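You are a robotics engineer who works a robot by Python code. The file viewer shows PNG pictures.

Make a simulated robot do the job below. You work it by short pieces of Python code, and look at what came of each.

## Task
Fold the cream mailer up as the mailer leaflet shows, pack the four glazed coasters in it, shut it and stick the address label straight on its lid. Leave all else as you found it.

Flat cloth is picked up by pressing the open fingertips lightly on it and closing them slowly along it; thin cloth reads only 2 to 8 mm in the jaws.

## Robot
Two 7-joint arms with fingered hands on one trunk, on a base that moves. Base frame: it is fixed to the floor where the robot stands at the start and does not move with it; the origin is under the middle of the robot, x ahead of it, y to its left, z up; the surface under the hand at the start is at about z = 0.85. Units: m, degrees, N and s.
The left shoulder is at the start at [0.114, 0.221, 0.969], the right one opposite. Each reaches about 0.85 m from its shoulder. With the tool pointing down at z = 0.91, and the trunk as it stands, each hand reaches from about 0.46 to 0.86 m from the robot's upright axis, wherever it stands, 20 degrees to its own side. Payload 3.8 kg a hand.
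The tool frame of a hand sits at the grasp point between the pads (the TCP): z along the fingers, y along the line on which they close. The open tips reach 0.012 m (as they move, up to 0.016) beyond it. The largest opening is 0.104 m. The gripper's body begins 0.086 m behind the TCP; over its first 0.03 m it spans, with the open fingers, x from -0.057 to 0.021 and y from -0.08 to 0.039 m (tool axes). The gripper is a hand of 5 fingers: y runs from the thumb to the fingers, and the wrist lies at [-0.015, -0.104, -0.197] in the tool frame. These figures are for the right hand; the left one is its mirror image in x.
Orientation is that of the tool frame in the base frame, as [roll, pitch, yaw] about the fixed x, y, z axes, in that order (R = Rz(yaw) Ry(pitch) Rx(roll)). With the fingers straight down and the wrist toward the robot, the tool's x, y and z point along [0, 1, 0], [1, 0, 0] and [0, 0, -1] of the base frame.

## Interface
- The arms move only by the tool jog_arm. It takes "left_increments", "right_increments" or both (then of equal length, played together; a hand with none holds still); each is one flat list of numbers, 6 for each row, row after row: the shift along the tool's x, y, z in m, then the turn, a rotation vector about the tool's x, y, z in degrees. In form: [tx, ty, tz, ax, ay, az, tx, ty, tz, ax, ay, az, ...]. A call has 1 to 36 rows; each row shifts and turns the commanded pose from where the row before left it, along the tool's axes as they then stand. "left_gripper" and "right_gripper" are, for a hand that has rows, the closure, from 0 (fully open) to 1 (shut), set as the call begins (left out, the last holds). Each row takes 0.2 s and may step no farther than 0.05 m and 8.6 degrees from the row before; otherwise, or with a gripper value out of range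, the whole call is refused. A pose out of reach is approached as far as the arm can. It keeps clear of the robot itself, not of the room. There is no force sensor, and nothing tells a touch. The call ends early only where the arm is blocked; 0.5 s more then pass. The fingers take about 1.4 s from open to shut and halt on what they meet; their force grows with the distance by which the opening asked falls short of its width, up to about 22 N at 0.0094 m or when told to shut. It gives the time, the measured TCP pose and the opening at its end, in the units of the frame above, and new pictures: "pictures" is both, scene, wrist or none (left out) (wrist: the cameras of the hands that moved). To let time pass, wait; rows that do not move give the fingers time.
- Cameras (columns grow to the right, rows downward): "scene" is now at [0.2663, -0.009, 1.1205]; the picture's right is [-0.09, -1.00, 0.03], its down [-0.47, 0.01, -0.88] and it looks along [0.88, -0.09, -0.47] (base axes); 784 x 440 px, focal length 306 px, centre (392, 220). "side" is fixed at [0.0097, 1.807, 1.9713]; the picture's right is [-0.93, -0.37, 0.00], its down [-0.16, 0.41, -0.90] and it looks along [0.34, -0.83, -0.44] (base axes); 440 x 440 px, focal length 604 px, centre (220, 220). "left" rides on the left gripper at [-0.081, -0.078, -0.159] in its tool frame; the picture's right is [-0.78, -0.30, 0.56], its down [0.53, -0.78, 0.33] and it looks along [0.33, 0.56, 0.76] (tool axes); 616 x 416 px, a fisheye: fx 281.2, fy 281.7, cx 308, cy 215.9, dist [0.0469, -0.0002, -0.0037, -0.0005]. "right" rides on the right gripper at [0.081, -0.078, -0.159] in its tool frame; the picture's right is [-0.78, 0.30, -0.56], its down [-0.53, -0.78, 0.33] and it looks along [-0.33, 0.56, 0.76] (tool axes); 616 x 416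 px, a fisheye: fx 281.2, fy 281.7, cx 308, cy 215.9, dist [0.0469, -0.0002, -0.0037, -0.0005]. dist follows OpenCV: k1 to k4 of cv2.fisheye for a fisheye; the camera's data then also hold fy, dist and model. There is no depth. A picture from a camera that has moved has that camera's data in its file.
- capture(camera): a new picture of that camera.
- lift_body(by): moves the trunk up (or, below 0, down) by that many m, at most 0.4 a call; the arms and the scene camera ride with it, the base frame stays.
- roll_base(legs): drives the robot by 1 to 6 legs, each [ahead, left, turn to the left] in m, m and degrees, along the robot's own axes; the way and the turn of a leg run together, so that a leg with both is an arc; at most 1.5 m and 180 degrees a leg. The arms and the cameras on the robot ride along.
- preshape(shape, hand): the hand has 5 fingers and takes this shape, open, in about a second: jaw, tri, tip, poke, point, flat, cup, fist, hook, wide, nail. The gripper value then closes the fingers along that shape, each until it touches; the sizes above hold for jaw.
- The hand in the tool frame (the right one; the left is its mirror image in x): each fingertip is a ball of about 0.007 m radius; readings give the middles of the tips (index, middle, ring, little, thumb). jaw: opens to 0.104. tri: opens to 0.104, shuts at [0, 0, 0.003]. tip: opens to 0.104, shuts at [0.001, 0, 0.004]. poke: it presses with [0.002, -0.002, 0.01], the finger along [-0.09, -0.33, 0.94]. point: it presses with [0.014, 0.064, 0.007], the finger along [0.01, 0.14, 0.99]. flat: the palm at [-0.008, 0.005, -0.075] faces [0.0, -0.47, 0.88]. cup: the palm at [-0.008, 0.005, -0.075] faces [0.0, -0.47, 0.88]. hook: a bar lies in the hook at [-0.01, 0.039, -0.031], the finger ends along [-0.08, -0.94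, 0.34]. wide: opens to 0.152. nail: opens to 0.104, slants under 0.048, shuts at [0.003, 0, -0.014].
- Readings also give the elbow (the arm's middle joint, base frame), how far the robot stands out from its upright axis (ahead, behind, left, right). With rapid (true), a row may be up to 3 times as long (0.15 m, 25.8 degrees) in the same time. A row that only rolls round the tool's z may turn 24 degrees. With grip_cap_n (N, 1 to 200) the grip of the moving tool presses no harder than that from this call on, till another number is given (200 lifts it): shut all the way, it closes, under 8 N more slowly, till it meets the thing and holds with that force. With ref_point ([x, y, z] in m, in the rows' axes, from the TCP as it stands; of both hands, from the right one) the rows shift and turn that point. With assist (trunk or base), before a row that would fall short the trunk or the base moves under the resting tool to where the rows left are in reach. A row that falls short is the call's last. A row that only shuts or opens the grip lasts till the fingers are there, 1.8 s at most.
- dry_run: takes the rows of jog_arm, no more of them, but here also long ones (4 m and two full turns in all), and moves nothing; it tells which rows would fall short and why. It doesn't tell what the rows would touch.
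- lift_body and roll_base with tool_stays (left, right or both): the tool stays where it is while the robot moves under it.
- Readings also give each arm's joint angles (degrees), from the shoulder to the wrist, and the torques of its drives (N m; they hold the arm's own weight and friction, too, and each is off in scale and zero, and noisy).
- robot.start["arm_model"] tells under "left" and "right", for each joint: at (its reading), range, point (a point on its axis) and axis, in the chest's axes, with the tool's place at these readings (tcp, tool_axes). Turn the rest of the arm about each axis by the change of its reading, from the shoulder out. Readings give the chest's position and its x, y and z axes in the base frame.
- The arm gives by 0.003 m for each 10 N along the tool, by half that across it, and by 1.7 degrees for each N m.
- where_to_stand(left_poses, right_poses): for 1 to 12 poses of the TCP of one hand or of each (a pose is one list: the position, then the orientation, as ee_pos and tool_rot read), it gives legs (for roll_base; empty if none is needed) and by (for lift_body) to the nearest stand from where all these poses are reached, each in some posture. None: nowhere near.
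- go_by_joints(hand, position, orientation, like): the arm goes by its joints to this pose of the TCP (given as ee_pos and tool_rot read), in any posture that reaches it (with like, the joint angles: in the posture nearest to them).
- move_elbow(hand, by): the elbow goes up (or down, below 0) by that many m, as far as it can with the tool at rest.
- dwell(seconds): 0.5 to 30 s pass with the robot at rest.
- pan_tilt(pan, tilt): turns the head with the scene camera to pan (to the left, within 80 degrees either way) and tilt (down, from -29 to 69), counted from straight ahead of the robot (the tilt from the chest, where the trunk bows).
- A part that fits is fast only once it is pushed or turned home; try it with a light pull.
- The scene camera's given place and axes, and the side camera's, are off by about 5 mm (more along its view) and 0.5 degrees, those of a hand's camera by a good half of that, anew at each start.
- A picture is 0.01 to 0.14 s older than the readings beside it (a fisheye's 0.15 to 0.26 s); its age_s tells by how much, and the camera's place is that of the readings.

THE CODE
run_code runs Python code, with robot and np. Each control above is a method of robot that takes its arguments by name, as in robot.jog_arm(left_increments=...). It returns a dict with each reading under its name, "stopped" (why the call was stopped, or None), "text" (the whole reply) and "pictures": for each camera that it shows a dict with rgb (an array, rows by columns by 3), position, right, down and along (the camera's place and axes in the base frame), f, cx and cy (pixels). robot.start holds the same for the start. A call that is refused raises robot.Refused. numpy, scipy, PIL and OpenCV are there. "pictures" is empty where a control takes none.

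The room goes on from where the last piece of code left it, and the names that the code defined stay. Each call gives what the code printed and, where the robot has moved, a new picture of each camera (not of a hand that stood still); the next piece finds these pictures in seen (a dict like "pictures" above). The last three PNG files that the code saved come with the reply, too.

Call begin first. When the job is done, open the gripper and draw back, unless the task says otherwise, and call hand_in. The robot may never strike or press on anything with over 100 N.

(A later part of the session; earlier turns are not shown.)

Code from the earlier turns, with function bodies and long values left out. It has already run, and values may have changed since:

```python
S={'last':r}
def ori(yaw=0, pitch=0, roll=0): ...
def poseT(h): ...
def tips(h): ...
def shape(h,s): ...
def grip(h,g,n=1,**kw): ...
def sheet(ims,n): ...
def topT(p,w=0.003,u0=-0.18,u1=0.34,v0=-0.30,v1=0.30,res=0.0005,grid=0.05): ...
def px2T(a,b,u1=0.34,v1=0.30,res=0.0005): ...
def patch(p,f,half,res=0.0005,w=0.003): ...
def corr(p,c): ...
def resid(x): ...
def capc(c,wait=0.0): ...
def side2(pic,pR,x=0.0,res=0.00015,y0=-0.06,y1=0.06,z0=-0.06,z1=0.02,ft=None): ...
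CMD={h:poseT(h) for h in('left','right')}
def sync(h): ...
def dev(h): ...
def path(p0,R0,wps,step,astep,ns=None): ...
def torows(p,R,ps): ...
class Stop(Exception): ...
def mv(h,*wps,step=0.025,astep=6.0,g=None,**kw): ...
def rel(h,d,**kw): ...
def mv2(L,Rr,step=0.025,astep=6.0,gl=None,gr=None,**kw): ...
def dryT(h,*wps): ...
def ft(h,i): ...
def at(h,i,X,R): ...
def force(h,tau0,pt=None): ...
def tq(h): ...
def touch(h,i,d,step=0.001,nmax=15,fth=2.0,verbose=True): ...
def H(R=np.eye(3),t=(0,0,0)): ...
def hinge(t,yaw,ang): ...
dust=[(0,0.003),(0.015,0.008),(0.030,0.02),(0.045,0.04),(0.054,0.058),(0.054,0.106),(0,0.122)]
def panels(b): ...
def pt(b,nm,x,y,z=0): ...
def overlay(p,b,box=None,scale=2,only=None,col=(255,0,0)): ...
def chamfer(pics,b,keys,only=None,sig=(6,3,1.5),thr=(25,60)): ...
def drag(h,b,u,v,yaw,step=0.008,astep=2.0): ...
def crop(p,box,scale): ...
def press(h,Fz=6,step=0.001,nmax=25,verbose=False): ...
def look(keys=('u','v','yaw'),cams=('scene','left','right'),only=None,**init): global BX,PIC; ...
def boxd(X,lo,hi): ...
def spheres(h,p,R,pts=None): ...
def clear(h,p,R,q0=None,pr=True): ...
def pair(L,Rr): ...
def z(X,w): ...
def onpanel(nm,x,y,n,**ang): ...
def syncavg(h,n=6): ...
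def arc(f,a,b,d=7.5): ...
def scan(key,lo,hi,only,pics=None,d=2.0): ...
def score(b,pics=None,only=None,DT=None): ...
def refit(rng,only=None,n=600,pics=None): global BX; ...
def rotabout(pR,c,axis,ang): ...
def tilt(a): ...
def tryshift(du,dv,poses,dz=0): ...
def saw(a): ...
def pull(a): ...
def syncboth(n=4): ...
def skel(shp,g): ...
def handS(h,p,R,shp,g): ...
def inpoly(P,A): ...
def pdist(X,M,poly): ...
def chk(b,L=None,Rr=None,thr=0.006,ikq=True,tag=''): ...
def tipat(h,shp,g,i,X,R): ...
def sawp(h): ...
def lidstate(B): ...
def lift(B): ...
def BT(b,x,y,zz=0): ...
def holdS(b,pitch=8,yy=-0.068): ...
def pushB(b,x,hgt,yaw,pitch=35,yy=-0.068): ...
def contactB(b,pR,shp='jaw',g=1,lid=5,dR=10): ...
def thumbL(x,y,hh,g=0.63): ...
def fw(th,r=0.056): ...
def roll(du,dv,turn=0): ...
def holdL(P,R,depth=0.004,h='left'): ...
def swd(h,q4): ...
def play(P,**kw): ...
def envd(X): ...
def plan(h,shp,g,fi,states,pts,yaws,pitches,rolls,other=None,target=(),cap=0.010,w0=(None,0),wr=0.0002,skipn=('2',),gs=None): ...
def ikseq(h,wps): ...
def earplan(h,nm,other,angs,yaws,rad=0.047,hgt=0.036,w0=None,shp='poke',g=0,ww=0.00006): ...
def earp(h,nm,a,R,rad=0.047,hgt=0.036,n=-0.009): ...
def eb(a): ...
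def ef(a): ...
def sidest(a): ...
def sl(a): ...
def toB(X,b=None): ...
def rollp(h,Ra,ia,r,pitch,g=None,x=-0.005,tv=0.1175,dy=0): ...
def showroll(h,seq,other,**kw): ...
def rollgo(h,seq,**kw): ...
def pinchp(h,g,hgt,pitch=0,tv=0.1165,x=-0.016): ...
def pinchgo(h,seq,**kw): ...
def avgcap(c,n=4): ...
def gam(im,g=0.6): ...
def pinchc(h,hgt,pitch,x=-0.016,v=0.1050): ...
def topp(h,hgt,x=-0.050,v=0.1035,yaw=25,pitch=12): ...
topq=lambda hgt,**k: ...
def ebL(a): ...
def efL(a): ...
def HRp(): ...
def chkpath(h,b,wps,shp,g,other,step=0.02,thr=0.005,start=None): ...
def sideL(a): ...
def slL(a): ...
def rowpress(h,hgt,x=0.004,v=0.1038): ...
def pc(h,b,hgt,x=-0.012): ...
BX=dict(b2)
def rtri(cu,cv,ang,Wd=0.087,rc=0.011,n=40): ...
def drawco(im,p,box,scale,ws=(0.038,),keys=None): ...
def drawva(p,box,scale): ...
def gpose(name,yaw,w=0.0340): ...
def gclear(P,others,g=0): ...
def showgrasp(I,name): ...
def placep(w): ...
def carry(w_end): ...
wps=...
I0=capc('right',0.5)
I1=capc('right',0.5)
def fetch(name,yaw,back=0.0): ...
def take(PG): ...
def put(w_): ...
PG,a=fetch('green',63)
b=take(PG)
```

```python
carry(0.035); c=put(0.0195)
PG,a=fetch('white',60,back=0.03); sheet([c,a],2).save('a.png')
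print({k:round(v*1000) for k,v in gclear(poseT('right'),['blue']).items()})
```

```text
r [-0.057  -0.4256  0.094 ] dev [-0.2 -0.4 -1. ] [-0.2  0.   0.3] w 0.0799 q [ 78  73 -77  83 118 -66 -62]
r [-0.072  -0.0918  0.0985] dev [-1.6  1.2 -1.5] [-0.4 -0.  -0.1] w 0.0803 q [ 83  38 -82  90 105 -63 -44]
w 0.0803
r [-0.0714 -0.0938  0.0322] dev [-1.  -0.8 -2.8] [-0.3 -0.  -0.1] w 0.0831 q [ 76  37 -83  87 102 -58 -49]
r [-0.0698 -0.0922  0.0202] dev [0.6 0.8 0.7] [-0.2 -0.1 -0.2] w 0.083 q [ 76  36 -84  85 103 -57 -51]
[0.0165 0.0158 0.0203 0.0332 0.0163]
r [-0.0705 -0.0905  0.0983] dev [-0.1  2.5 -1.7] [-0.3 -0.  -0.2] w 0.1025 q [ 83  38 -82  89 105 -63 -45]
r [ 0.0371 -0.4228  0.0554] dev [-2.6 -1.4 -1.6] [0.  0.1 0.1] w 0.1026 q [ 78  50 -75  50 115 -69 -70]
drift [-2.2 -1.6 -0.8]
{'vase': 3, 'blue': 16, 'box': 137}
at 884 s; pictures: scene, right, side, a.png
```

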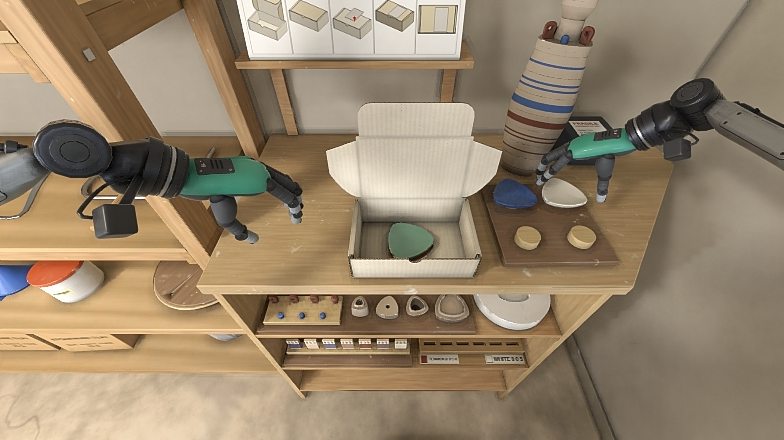

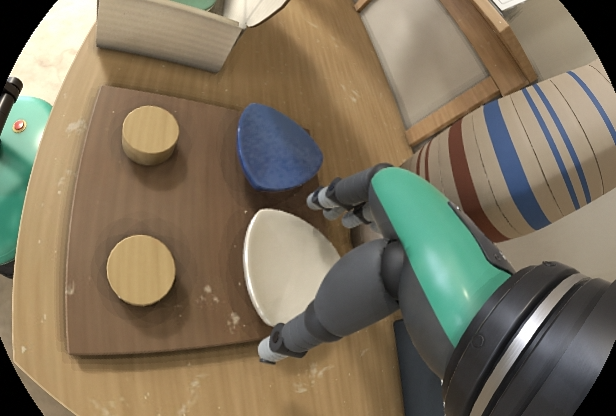

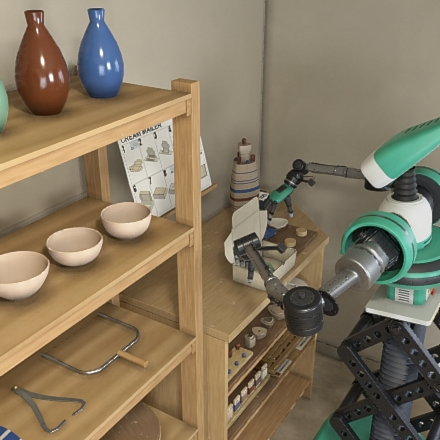

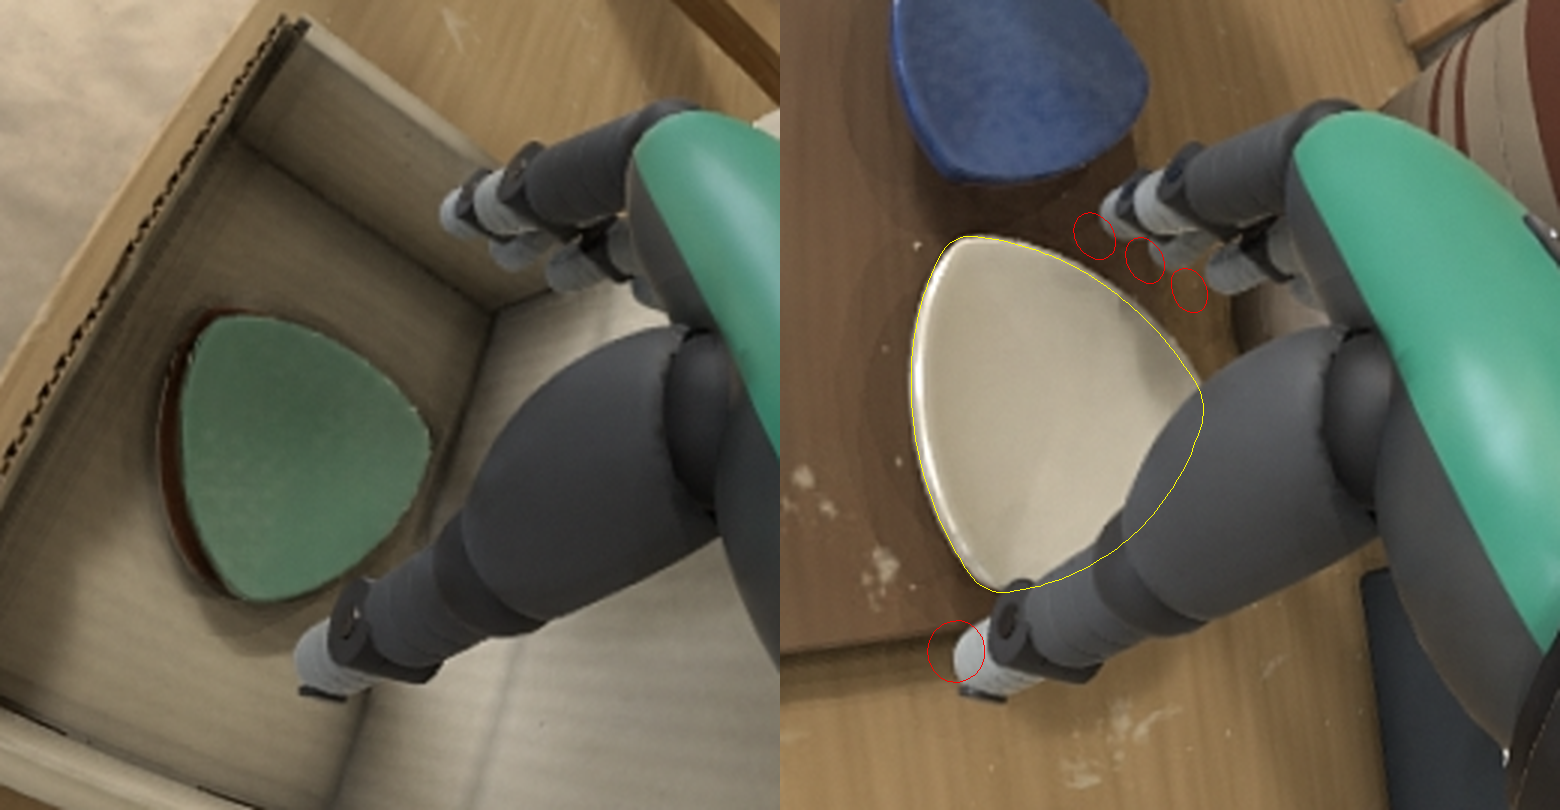

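```python
b=take(PG); rel('right',[-0.02,0,0.008],step=0.008); rel('right',[-0.05,0,0.02],step=0.012)
I=crop(capc('right',0.5),(200,130,460,400),3)
carry(0.042); c=put(0.0265); sheet([b,c],2).save('a.png')
```

```text
r [ 0.0394 -0.4203  0.0396] dev [-0.2  1.1  2.6] [-0.   0.   0.1] w 0.1026 q [ 76  49 -74  48 115 -68 -71]
[0.0367 0.0362 0.0395 0.0593 0.0379]
0.0849 [[0.0062, 0.0473, 0.0046], [-0.0111, 0.0486, 0.004], [-0.0274, 0.0461, 0.0004], [-0.042, 0.0458, -0.0141], [-0.0002, -0.0455, 0.0043]]
r [ 0.0399 -0.4187  0.0523] dev [0.2 2.7 3.3] [-0.   0.   0.1] w 0.0849 q [ 77  50 -74  50 114 -68 -70]
0.0849
r [ 0.0218 -0.4204  0.0585] dev [2.1 1.  1.5] [-0.1  0.   0.1] w 0.0843 q [ 78  55 -76  58 116 -66 -67]
r [-0.0293 -0.4182  0.0784] dev [1.  3.2 1.4] [-0.1 -0.   0.2] w 0.0841 q [ 76  68 -75  77 115 -64 -60]
r [-0.0308 -0.4178  0.0956] dev [-0.5  3.6  0.6] [-0.   0.   0.2] w 0.0837 q [ 77  68 -74  78 115 -66 -58]
r [-0.0686 -0.0927  0.0983] dev [ 1.8  0.3 -1.7] [-0.2  0.1 -0.2] w 0.0829 q [ 81  37 -80  88 104 -64 -45]
w 0.0829
r [-0.0694 -0.0926  0.039 ] dev [ 1.   0.4 -3. ] [-0.2 -0.  -0.2] w 0.0829 q [ 77  36 -83  86 102 -59 -49]
r [-0.0702 -0.0905  0.0269] dev [0.2 2.5 0.4] [-0.1 -0.1 -0.1] w 0.0815 q [ 75  36 -83  85 102 -58 -50]
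[0.0227 0.0225 0.0274 0.0403 0.0234]
r [-0.0691 -0.0933  0.0991] dev [ 1.3 -0.3 -0.9] [-0.3  0.1 -0.3] w 0.101 q [ 82  37 -80  89 104 -64 -45]
at 908 s; pictures: scene, right, side, a.png
```

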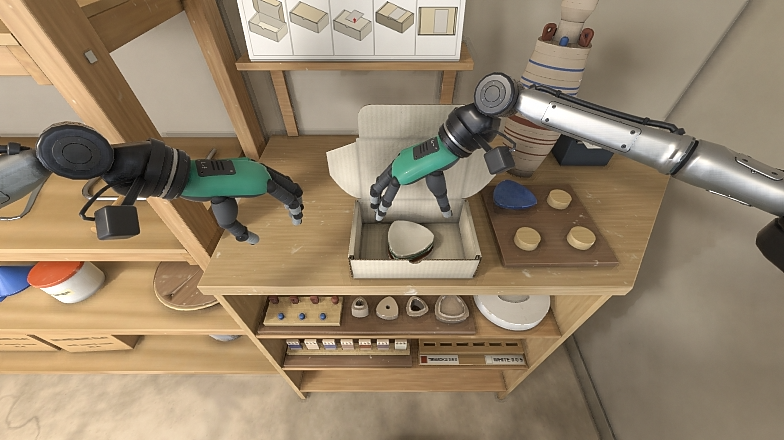

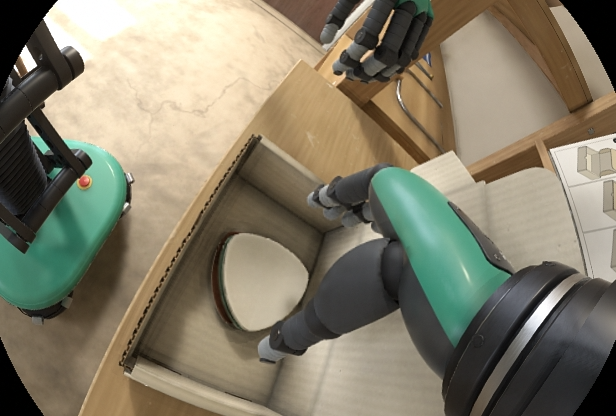

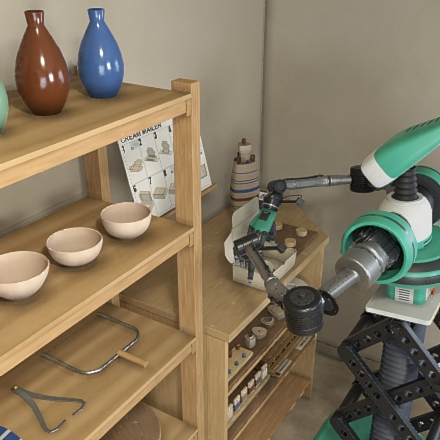

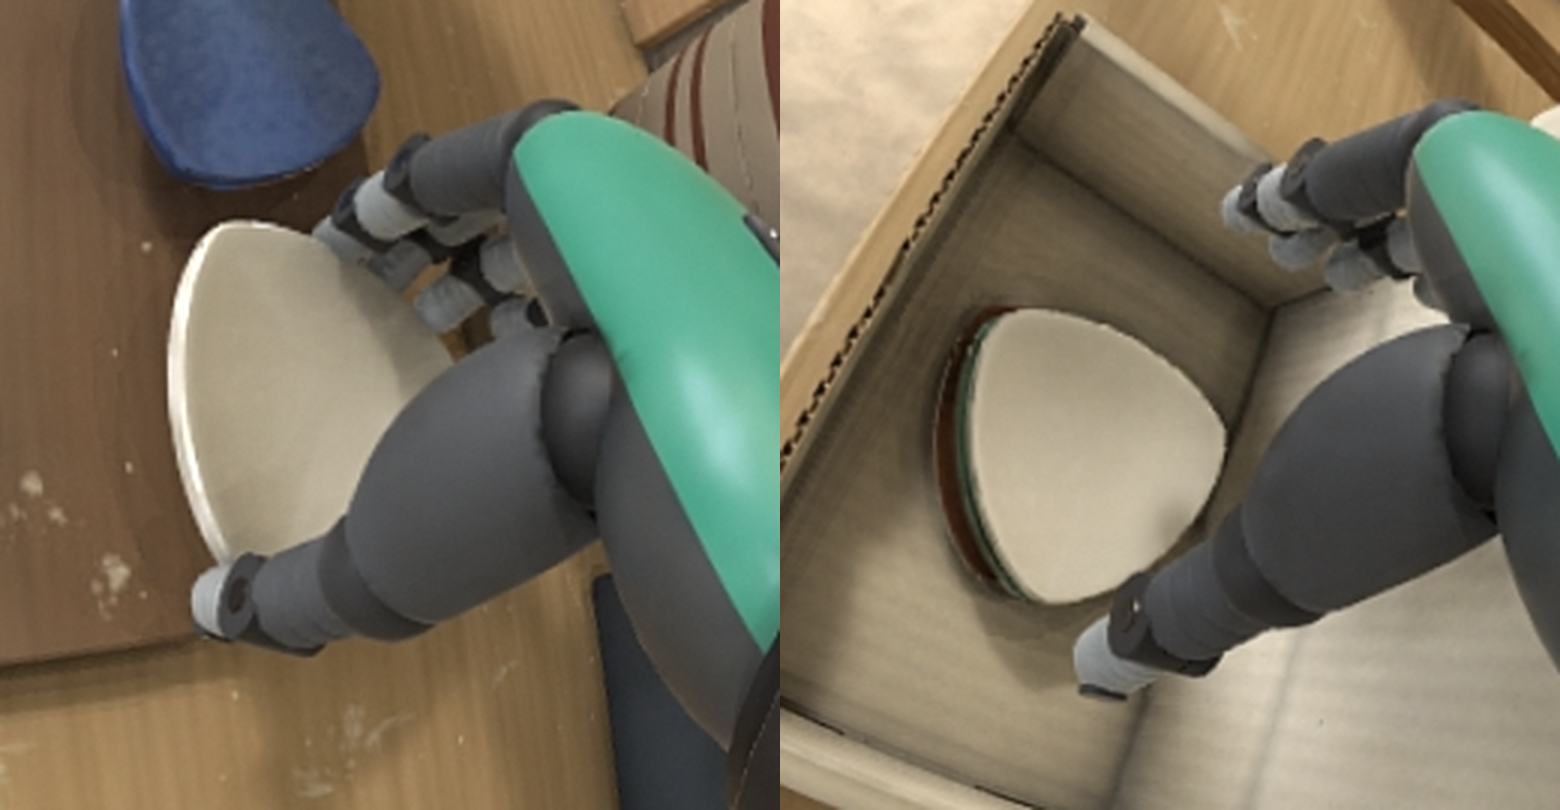

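```python
PG,_=gpose('blue',62,w=0.0335)
wps=[(np.array([-0.085,-0.2,0.10]),ori(86,0)),(np.array([-0.085,-0.34,0.09]),ori(62,0)),(PG[0]+[-0.03,-0.018,0.035],PG[1]),(PG[0]+[0,0,0.019],PG[1])]
ps=path(*CMD['right'],wps+[PG],0.01,5); cl=[gclear(p,[]) for p in ps]
print('vase',round(min(c['vase'] for c in cl)*1000),'box',round(min(c['box'] for c in cl)*1000),np.round([c['box']*1000 for c in cl][::3]))
mv('right',*wps,step=0.02)
d=np.mean([dev('right')[0]]+[(rel('right',[0,0,0.001*(-1)**k],quiet=True),dev('right')[0])[1] for k in range(4)],0)/1000
CMD['right']=(CMD['right'][0]+d,CMD['right'][1]); print('drift',np.round(d*1000,1))
mv('right',(PG[0]+[0,0,0.018],PG[1]),quiet=True)
showgrasp(capc('right',0.5),'blue').save('a.png')
```

```text
vase 19 box 19 [22. 25. 29. 33. 33. 20. 23. 30. 53. 49. 37. 40. 43. 44.]
r [ 0.0363 -0.3177  0.0566] dev [-1.9  0.5  1.1] [-0.4  0.2  0.1] w 0.101 q [ 79  48 -78  65 110 -61 -55]
drift [-0.7  1.3 -0.4]
at 916 s; pictures: scene, right, side, a.png
```

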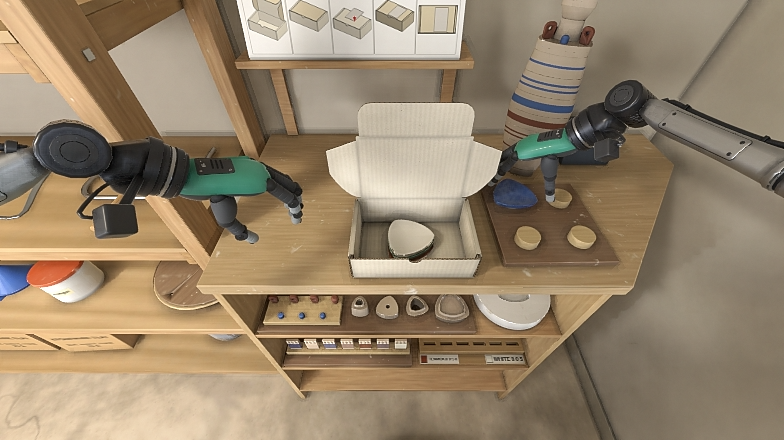

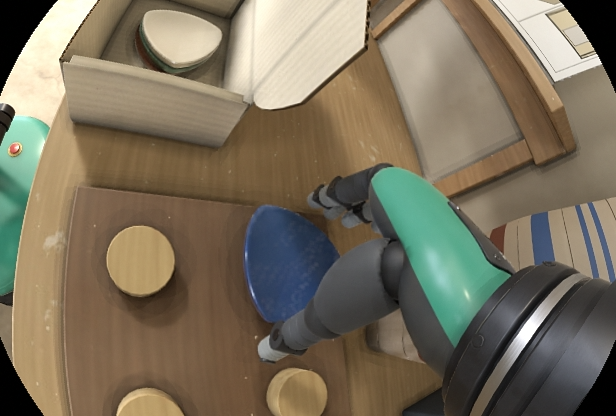

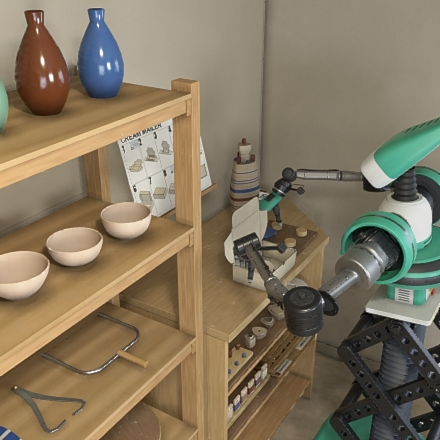

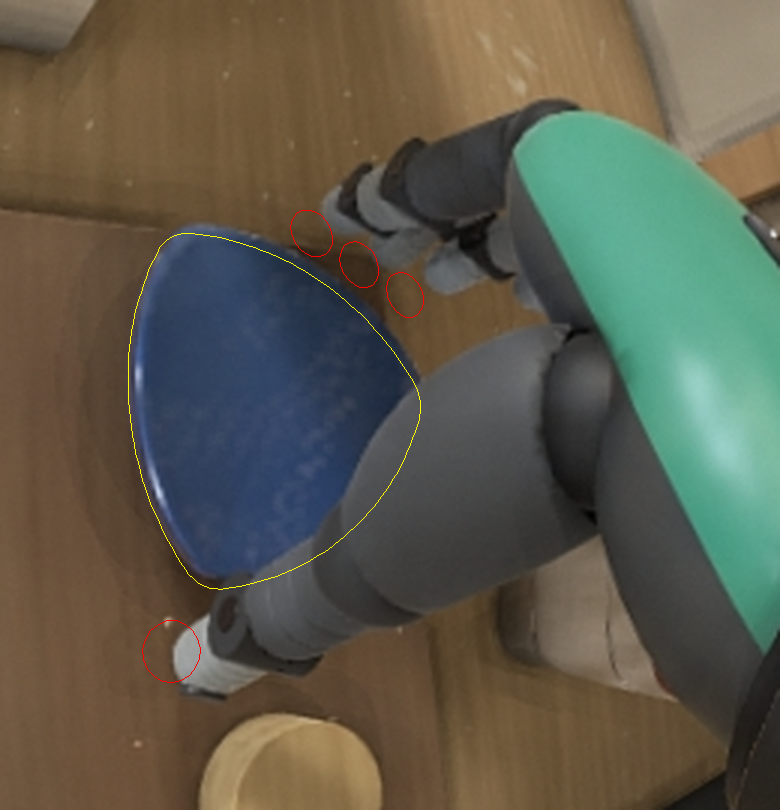

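```python
PG=(PG[0]+PG[1][:,1]*0.002,PG[1]); mv('right',(PG[0]+[0,0,0.018],PG[1]),quiet=True)
b=take(PG); rel('right',[-0.02,-0.012,0.008],step=0.008); rel('right',[-0.085,-0.012,0.01],step=0.014)
carry(0.05); c=put(0.034); sheet([b,c],2).save('a.png')
```

```text
r [ 0.0387 -0.3167  0.0344] dev [-0.5 -0.3 -2.1] [-0.4  0.2  0.2] w 0.101 q [ 77  47 -78  63 110 -60 -57]
[0.0304 0.0299 0.034  0.0532 0.0327]
0.0858 [[0.0052, 0.0478, 0.0042], [-0.0106, 0.0488, 0.0039], [-0.0283, 0.0465, 0.001], [-0.0413, 0.0463, -0.0145], [-0.0002, -0.0474, 0.0047]]
r [ 0.0396 -0.3169  0.0486] dev [ 0.5 -0.5  0.1] [-0.4  0.1 -0. ] w 0.0858 q [ 78  48 -77  64 109 -61 -56]
0.0858
r [ 0.0224 -0.3295  0.0576] dev [ 3.3 -1.1  1.1] [-0.4  0.1 -0. ] w 0.0848 q [ 77  53 -77  70 109 -61 -54]
r [-0.0653 -0.3431  0.0662] dev [ 0.6 -2.7 -0.3] [-0.4  0.  -0. ] w 0.0848 q [ 74  71 -78  95 109 -56 -48]
r [-0.0645 -0.3398  0.0952] dev [1.3 0.6 0.2] [-0.4  0.1 -0. ] w 0.0844 q [ 77  71 -76  96 109 -59 -45]
r [-0.0691 -0.0925  0.101 ] dev [1.3 0.5 1. ] [-0.4 -0.1 -0.2] w 0.0843 q [ 82  37 -80  89 104 -64 -44]
w 0.0843
r [-0.0691 -0.0909  0.0483] dev [ 1.3  2.1 -1.7] [-0.2 -0.2 -0.2] w 0.0838 q [ 78  37 -83  87 103 -59 -48]
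r [-0.0697 -0.0912  0.0344] dev [0.7 1.8 0.4] [-0.2 -0.1 -0.2] w 0.0814 q [ 77  36 -83  86 102 -58 -49]
[0.0301 0.0302 0.0338 0.0472 0.031 ]
r [-0.0708 -0.0927  0.0988] dev [-0.4  0.3 -1.2] [-0.5 -0.2 -0.2] w 0.1016 q [ 82  38 -81  89 104 -63 -45]
at 938 s; pictures: scene, right, side, a.png
```

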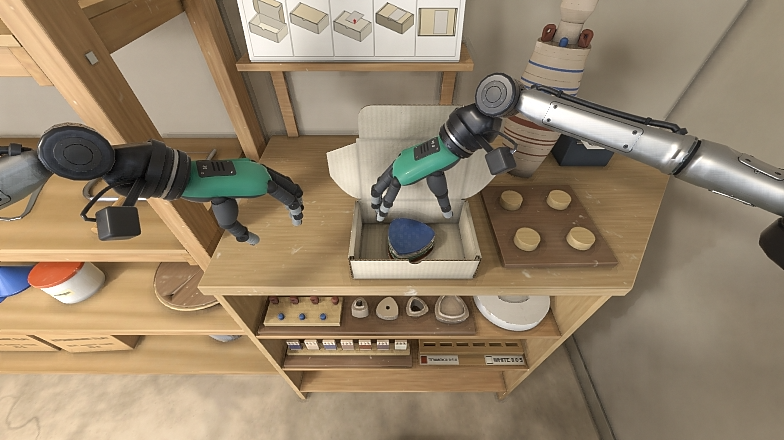

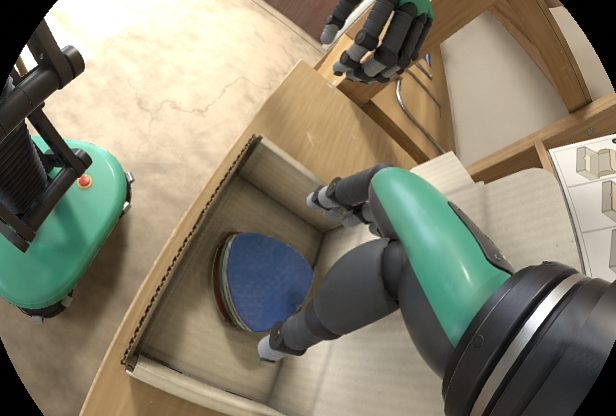

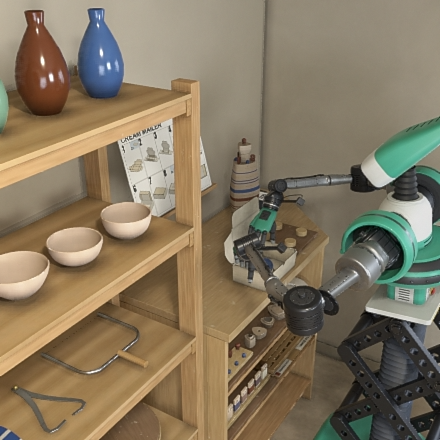

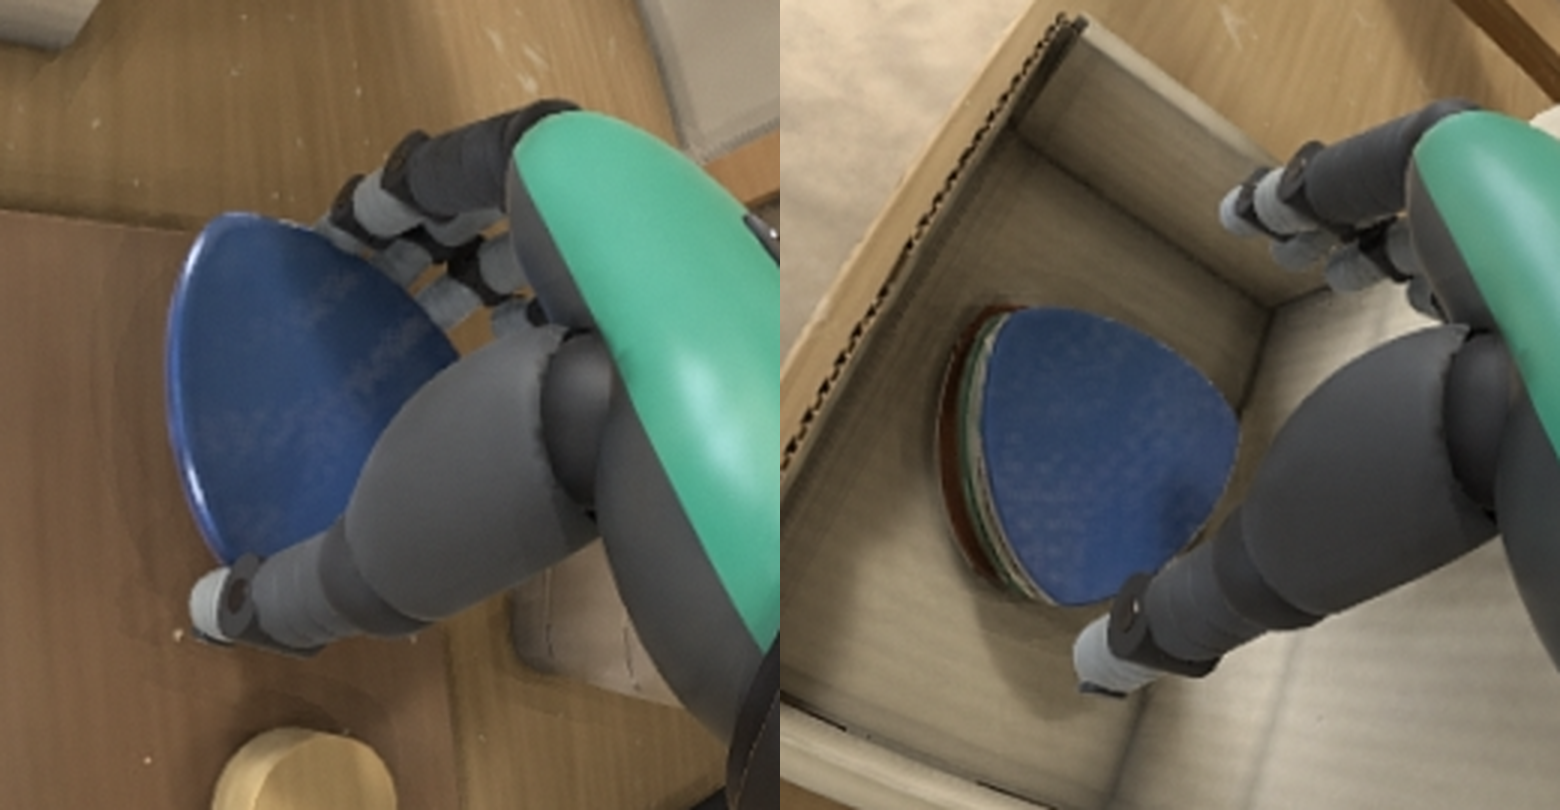

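```python
mv('right',(np.array([-0.09,-0.2,0.11]),ori(86,0)),(np.array([-0.09,-0.30,0.13]),ori(70,0)),g=0.5)
BX.update(B=86,lid=2)
look(None); refit(dict(u=0.002,v=0.002,yaw=1,F=3,B=2,lid=3,dR=4,dL=4,tuck=4),n=400)
print(dust)
sheet([overlay(PIC['scene'],BX,(280,90,560,300),2.8),overlay(PIC['right'],BX,(100,0,480,285),2.06)],2).save('a.png')
def strad(h,w=0.0145,roll=0,x=0.004):
    s=1 if h=='right' else -1
    return tipat(h,'jaw',0,4,BT(BX,x,-s*0.0598,w-0.002),ori(BX['yaw']+s*90,0,s*roll))
def dustp(h,a,r=0.042,x=0.083,roll=80,yaw=0,dl=3,g=0.5):
    s=1 if h=='right' else -1; nm='dR' if h=='right' else 'dL'
    st=dict(BX,**{nm:a}); st['lid']=BX['lid']+dl*np.interp(a,[0,15,70,95],[0,1,1,0])
    return tipat(h,'jaw',g,1,pt(st,nm,r,s*x,-0.0095),ori(BX['yaw']+s*yaw,0,s*roll)),st
HL=(strad('left'),'jaw',0)
for a in (-15,0,30,60,90,118):
    P,st=dustp('right',a); st['dR']=max(a,0); chk(st,HL,(P,'jaw',0.5),tag=a)
```

```text
r [-0.0894 -0.3011  0.1315] dev [ 0.6 -1.1  1.5] [-0.1 -0.3  0.1] w 0.0514 q [ 79  71 -74 102 110 -64 -45]
{'u': -0.0719, 'v': -0.0929, 'yaw': 0.237, 'F': 85.0186, 'B': 85.0921, 'lid': 0.5256, 'dR': 3.2122, 'dL': 2.8157, 'tuck': 5.9807} score 0.58
[(0, 0.003), (0.015, 0.008), (0.03, 0.02), (0.045, 0.04), (0.054, 0.058), (0.054, 0.106), (0, 0.122)]
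-15 L q[ 63  21 -66  78  84 -66 -45] base:middle2 1, table:middle2 2 | R q[ 48  64 -58  91 164 -29 -14]  | hh palm-thumb2 101
0 L q[ 63  21 -66  78  84 -66 -45] base:middle2 1, table:middle2 2 | R q[ 45  66 -56  94 164 -28 -14] dR:index2 1 | hh palm-thumb2 103
30 L q[ 63  21 -66  78  84 -66 -45] base:middle2 1, table:middle2 2 | R q[ 37  69 -49 100 164 -27 -15] dR:index2 0 | hh ring0-ring2 103
60 L q[ 63  21 -66  78  84 -66 -45] base:middle2 1, table:middle2 2 | R q[ 31  71 -44 105 164 -24 -15] dR:index2 -1 | hh ring0-ring2 90
90 L q[ 63  21 -66  78  84 -66 -45] base:middle2 1, table:middle2 2 | R q[ 33  71 -47 109 164 -20 -16] dR:index2 -1 | hh palm-ring2 72
118 L q[ 63  21 -66  78  84 -66 -45] base:middle2 1, table:middle2 2 | R q[ 37  69 -52 110 164 -17 -15] dR:index2 -1 | hh palm-ring2 54
at 941 s; pictures: scene, right, side, a.png
```

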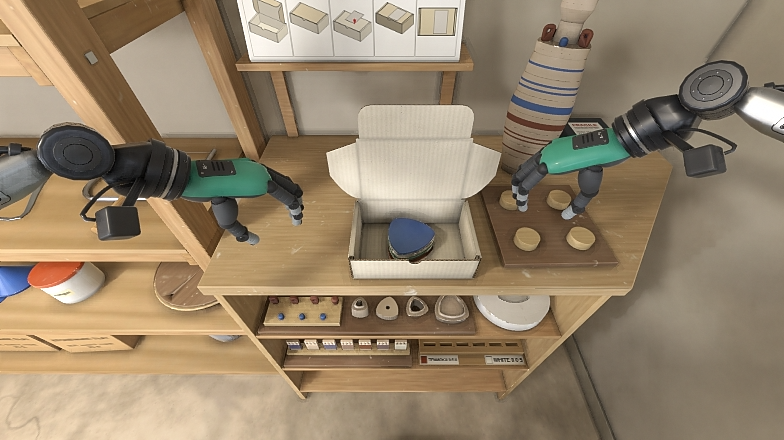

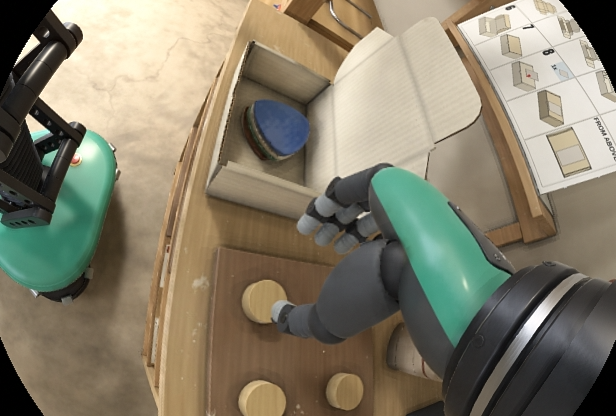

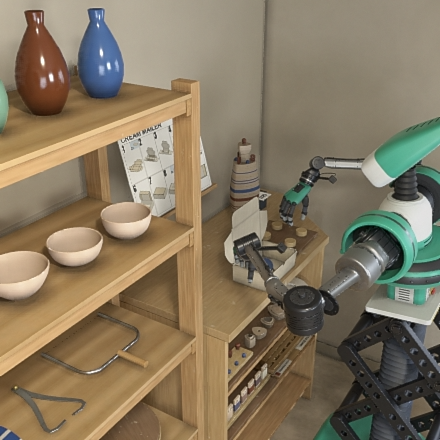

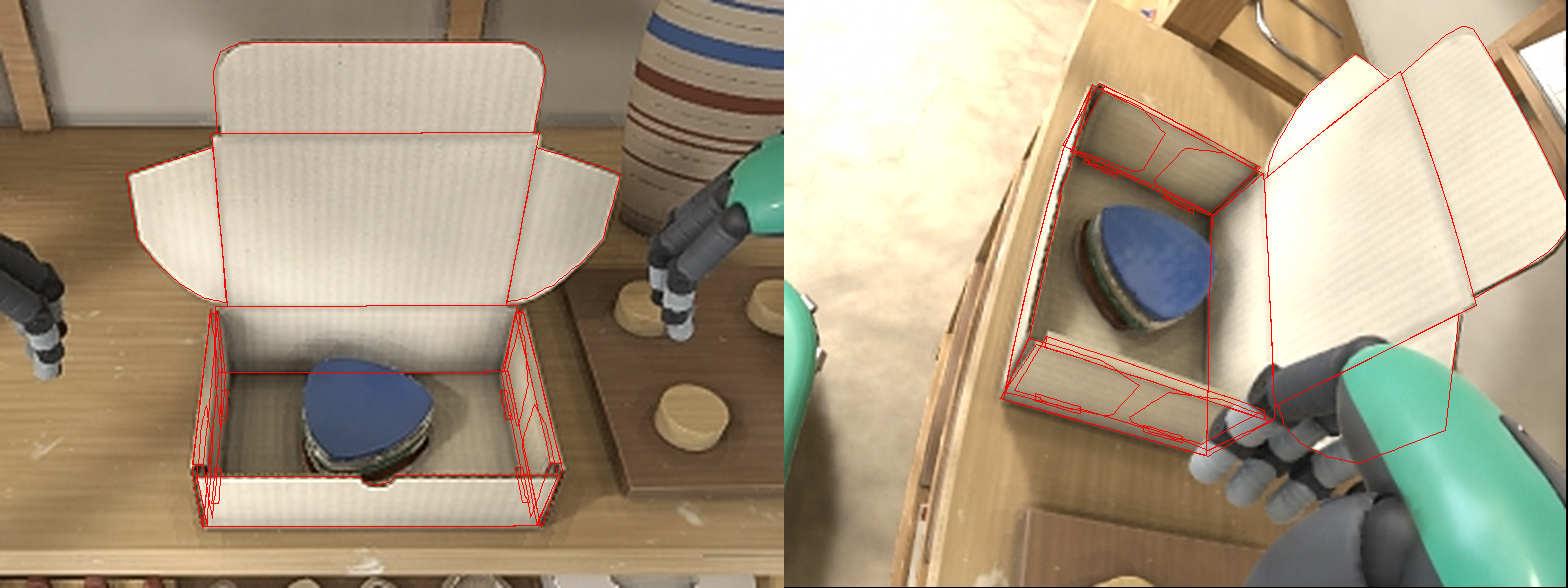

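```python
BX.update(dR=2,dL=2,tuck=3,B=85.5,lid=0.8)
def lidgap(h,P,shp,g,b=None):
    b=b or BX; X,r,nm=handS(h,*P,shp,g)
    for d in np.arange(0,40,0.5):
        for kk,v in panels(dict(b,lid=b['lid']+d)).items():
            if kk in('lid','tuck','dL','dR'):
                D=pdist(X,*v)-r-0.0015
                if D.min()<0: return d,kk,nm[int(D.argmin())],np.round(toB(X[D.argmin()]),3)
for x,rl in [(0.0,0),(-0.006,0),(0.0,-3)]:
    P=strad('left',x=x,roll=rl); print(x,rl,lidgap('left',P,'jaw',0)); chk(BX,(P,'jaw',0),None,thr=0.012)
for rl,yw in [(80,0),(65,0),(65,12),(55,12),(70,20)]:
    print(rl,yw); ikseq('right',[dustp('right',a,roll=rl,yaw=yw)[0] for a in (-15,30,75,118)])
    for a in (-15,0,90,118):
        P,st=dustp('right',a,roll=rl,yaw=yw); st['dR']=max(a,0); chk(st,None,(P,'jaw',0.5),ikq=False,tag='   %d'%a)
```

```text
0.0 0 (np.float64(8.0), 'tuck', 'wrist', array([0.015, 0.104, 0.212]))
 L q[ 63  22 -66  79  84 -66 -44] base:middle2 1, table:middle2 2
-0.006 0 (np.float64(10.0), 'tuck', 'wrist', array([0.009, 0.104, 0.212]))
 L q[ 62  23 -67  81  83 -65 -43] base:middle2 1, table:middle2 2
0.0 -3 (np.float64(12.0), 'tuck', 'wrist', array([0.005, 0.104, 0.212]))
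 L q[ 62  23 -67  83  81 -64 -44] base:middle2 2, table:middle2 3
80 0
[ 48  64 -58  92 164 -28 -14] [ 36  69 -48 101 164 -27 -15] [ 30  71 -44 108 164 -22 -16] [ 35  69 -49 110 160 -17 -12]
   -15 R  
   0 R  dR:index2 1
   90 R  dR:index2 -1
   118 R  dR:index2 -1
65 0
[ 69  69 -77  97 143 -23   5] [ 66  76 -77 106 145 -20   3] [ 68  78 -80 113 140 -15   8] [ 77  75 -90 115 130 -10  20]
   -15 R  
   0 R  dR:index2 1
   90 R  dR:index2 -6
   118 R  dR:index2 -5
65 12
[ 66  62 -71  84 147 -42  -5] [ 63  70 -70  94 149 -39  -6] [ 63  73 -71 102 148 -34  -4] [ 65  70 -74 104 143 -29   1]
   -15 R  
   0 R  dR:index2 -0
   90 R  dR:index2 -6
   118 R  dR:index2 -4
55 12
[ 73  64 -75  89 133 -40   4] [ 71  71 -76  98 134 -37   5] [ 72  74 -77 106 130 -32   9] [ 74  71 -80 108 124 -29  17]
   -15 R  
   0 R  dR:index2 -1
   90 R  dR:index2 -8
   118 R  dR:index2 -6
70 20
[ 65  55 -67  71 151 -57 -11] [ 61  63 -66  83 153 -53 -11] [ 59  67 -66  91 153 -47 -11] [ 60  65 -68  94 151 -43  -8]
   -15 R  
   0 R  dR:index2 -1
   90 R  dR:index2 -4
   118 R  dR:index2 -2
at 941 s; pictures: none, as the robot has not moved
```

```python
PL=strad('left',x=0.005); HL=(PL,'jaw',0)
dR_=lambda a,**k: dustp('right',a,**dict(dict(roll=74,yaw=8,dl=6),**k))[0]
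P=dR_(-18); pre=(P[0]+[-0.005,-0.045,0.0],P[1])
chkpath('right',BX,[pre,P],'jaw',0.5,HL); chkpath('left',BX,[(z(PL[0]+[-0.01,0.03,0],0.10),PL[1]),(z(PL[0],0.09),PL[1]),PL],'jaw',0,None)
dryT('right',pre,P,*arc(dR_,-18,118,30))
mv('left',(z(PL[0]+[-0.01,0.03,0],0.10),PL[1]),(z(PL[0],0.09),PL[1]),g=0.0); syncavg('left',4); print(S['left_fingertips'])
tL=holdL(PL[0],PL[1],depth=0.005,h='left'); print(np.round(toB(tips('left')),4))
mv('right',pre,P,step=0.015)
mv('right',*arc(dR_,-18,55,6))
BX.update(dR=50,lid=6); look(None); refit(dict(dR=15,lid=6,tuck=6,B=2),n=300)
sheet([overlay(PIC['scene'],BX,(280,90,560,300),2.8),overlay(PIC['right'],BX,(100,60,480,345),2.06)],2).save('a.png')
```

```text
13 steps {}
16 steps {'base': (1, 'middle2', 15), 'table': (2, 'middle2', 15)}
every row is in reach
l [-0.0671 -0.0941  0.0903] dev [-0.2 -1.   0.3] [-0.1 -0.1  0.1] w 0.1021 q [ 67  21 -60  82  84 -74 -39]
sync left [0.8 1.3 1.4] [0.6 0.7 0.3]
[[-0.006, 0.0579, 0.003], [0.0112, 0.0583, 0.0031], [0.0279, 0.0597, 0.0005], [0.0436, 0.0573, -0.0189], [0.0001, -0.0582, 0.0016]]
l [-0.0664 -0.0926  0.0185] dev [ 0.5  0.4 -0.5] [-0.2 -0.   0.1] w 0.1021 q [ 62  21 -63  79  82 -68 -45]
l [-0.0671 -0.0935  0.0125] dev [-0.2 -0.4  7.5] [-1.5 -0.6  0.2] w 0.0961 q [ 60  21 -63  78  82 -66 -46]
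hold F [ 2.1  0.3 14.1]
[[-0.001  -0.0586  0.011 ]
 [ 0.0163 -0.0594  0.0103]
 [ 0.0328 -0.0602  0.0139]
 [ 0.0483 -0.0572  0.0333]
 [ 0.0038  0.0592  0.0093]]
r [-0.0023 -0.2315  0.1579] dev [2.6 0.3 0.7] [-0.3 -0.3  0.2] w 0.0514 q [ 48  58 -50  84 143 -42  -2]
r [-0.0614 -0.2283  0.156 ] dev [ 3.1 -1.4 -1.5] [-0.5 -0.3 -0.2] w 0.0513 q [ 34  67 -40  99 145 -36  -2]
{'dR': 42.3571, 'lid': 8.3263, 'tuck': -0.9105, 'B': 88.5539} score 0.45
at 959 s; pictures: scene, right, left, side, a.png
```

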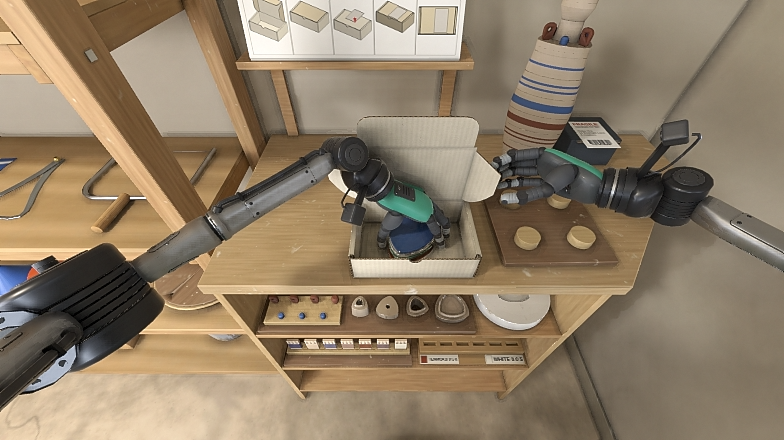

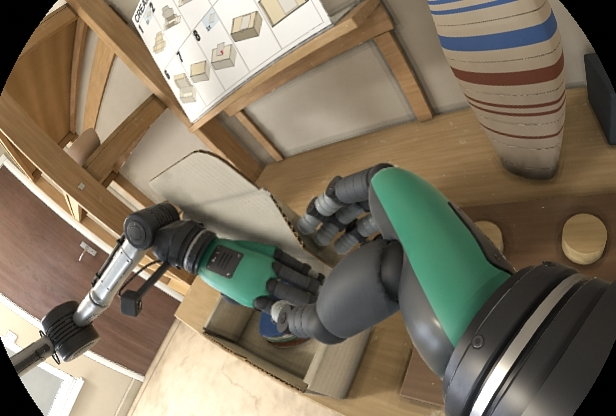

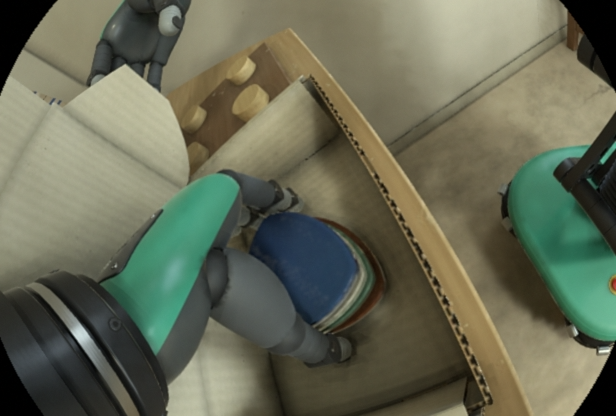

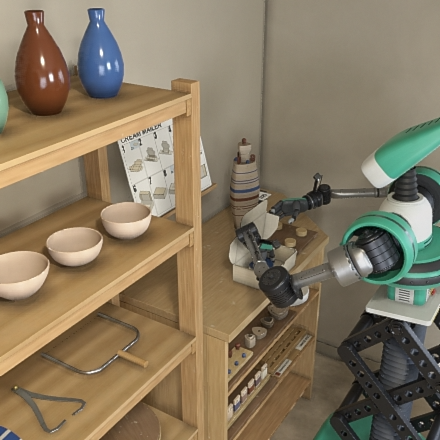

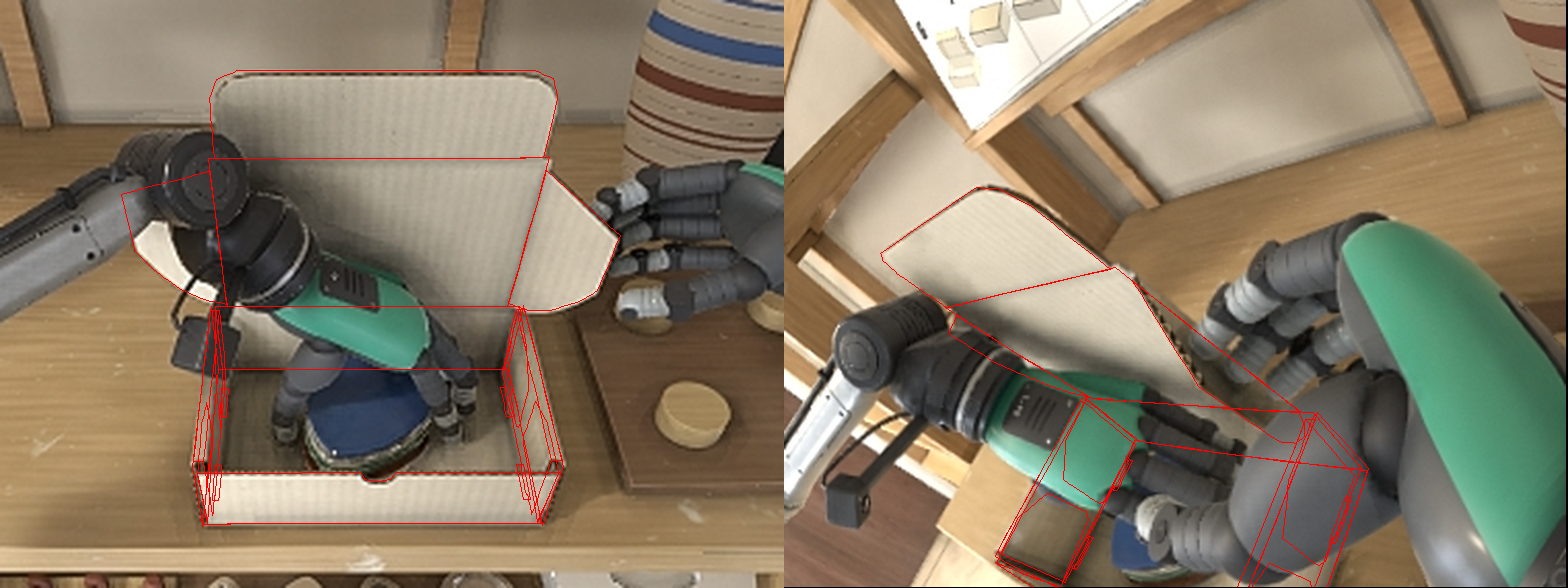

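```python
BX.update(lid=0.8,B=85.5,tuck=2,dR=2)
CMD['right']=(CMD['right'][0]+[0.002,0,0],CMD['right'][1])
def dR2(a): return dustp('right',a,roll=74,yaw=8,dl=0)[0] if a>=100 else (lambda P:(P[0]+[-0.012*np.interp(a,[55,75,100],[0.3,0.5,0]),0,0],P[1]))(dR_(a))
mv('right',*arc(dR2,55,118,6)); print(S['right_fingertips'])
B0=dict(BX); BX.update(dR=115); look(None); refit(dict(dR=12,lid=6,B=2),n=300)
sheet([overlay(PIC['scene'],BX,(280,90,560,300),2.8),overlay(PIC['left'],BX,(0,0,380,285),2.06)],2).save('a.png')
```

```text
r [-0.0681 -0.1839  0.1603] dev [ 0.4 -0.2 -1. ] [-0.5 -0.3 -0.3] w 0.0516 q [ 37  65 -44 105 138 -30   4]
[[0.0063, 0.0318, 0.0038], [-0.0117, 0.0329, 0.0044], [-0.0277, 0.0336, -0.0002], [-0.0417, 0.0361, -0.0116], [0.0002, -0.0341, 0.0026]]
{'dR': 126.9208, 'lid': 0.488, 'B': 87.5395} score 0.44
at 965 s; pictures: scene, right, side, a.png
```

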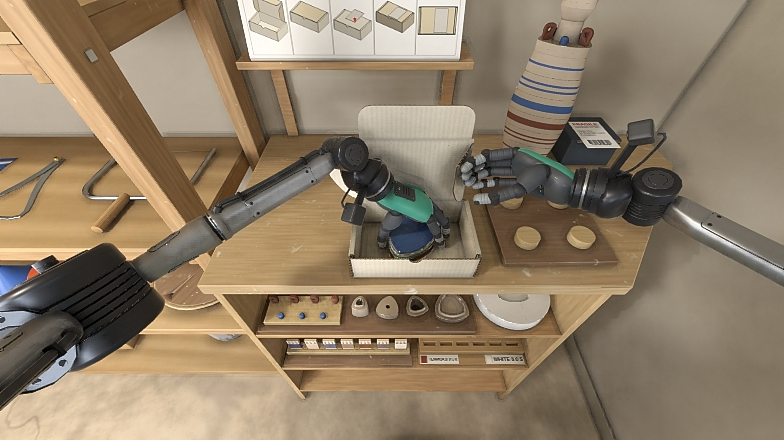

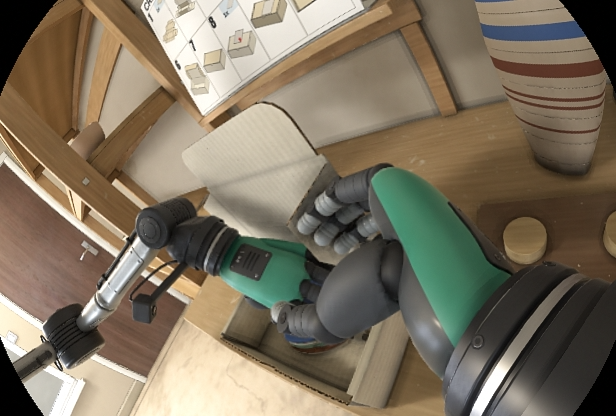

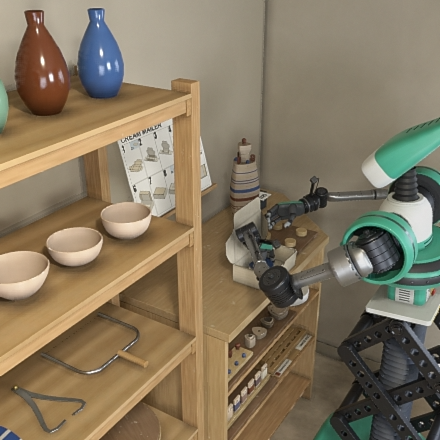

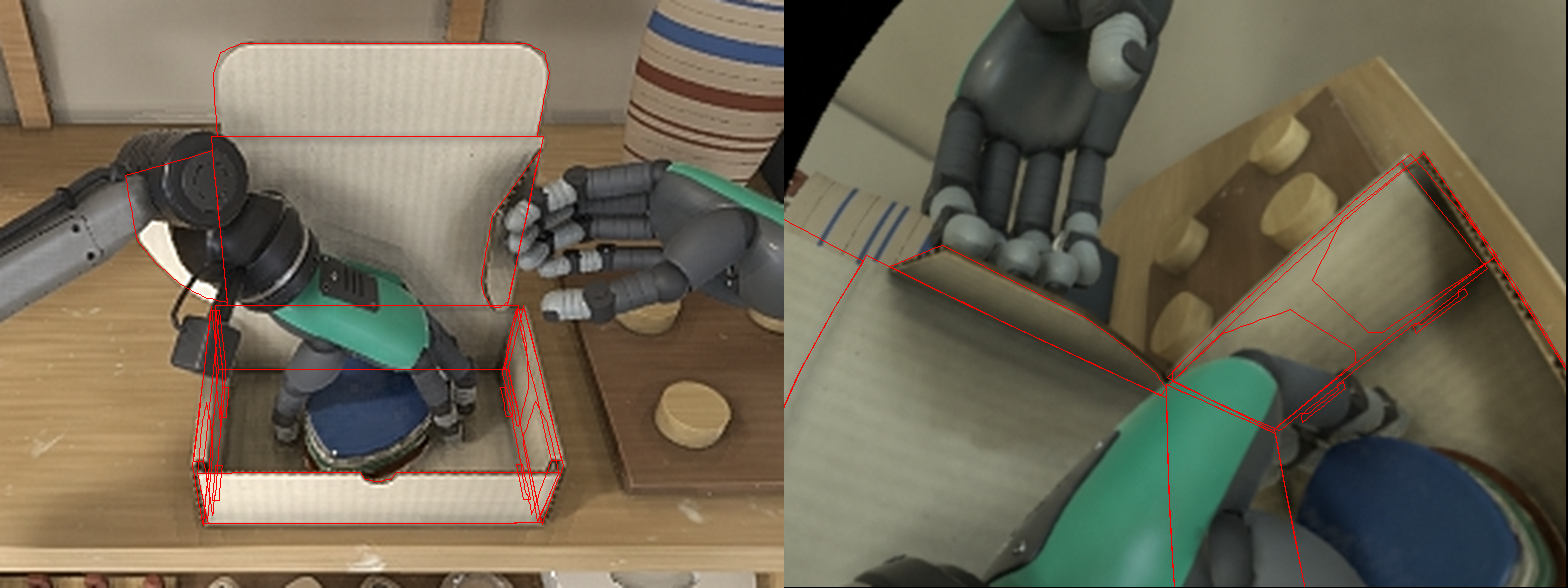

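```python
rel('right',[-0.003,-0.075,0.0],step=0.012)
BX.update(dR=88); look(None); refit(dict(dR=12,lid=4,B=2,tuck=3),n=300)
sheet([overlay(PIC['scene'],BX,(280,90,560,300),2.8),overlay(PIC['left'],BX,(0,0,380,285),2.06)],2).save('a.png')
```

```text
r [-0.0715 -0.2582  0.161 ] dev [ 0.   0.4 -0.3] [-0.5 -0.2 -0. ] w 0.0518 q [ 26  70 -32  99 146 -40  -4]
{'dR': 94.3258, 'lid': -0.9172, 'B': 88.1445, 'tuck': 2.2429} score 0.45
at 971 s; pictures: scene, right, side, a.png
```

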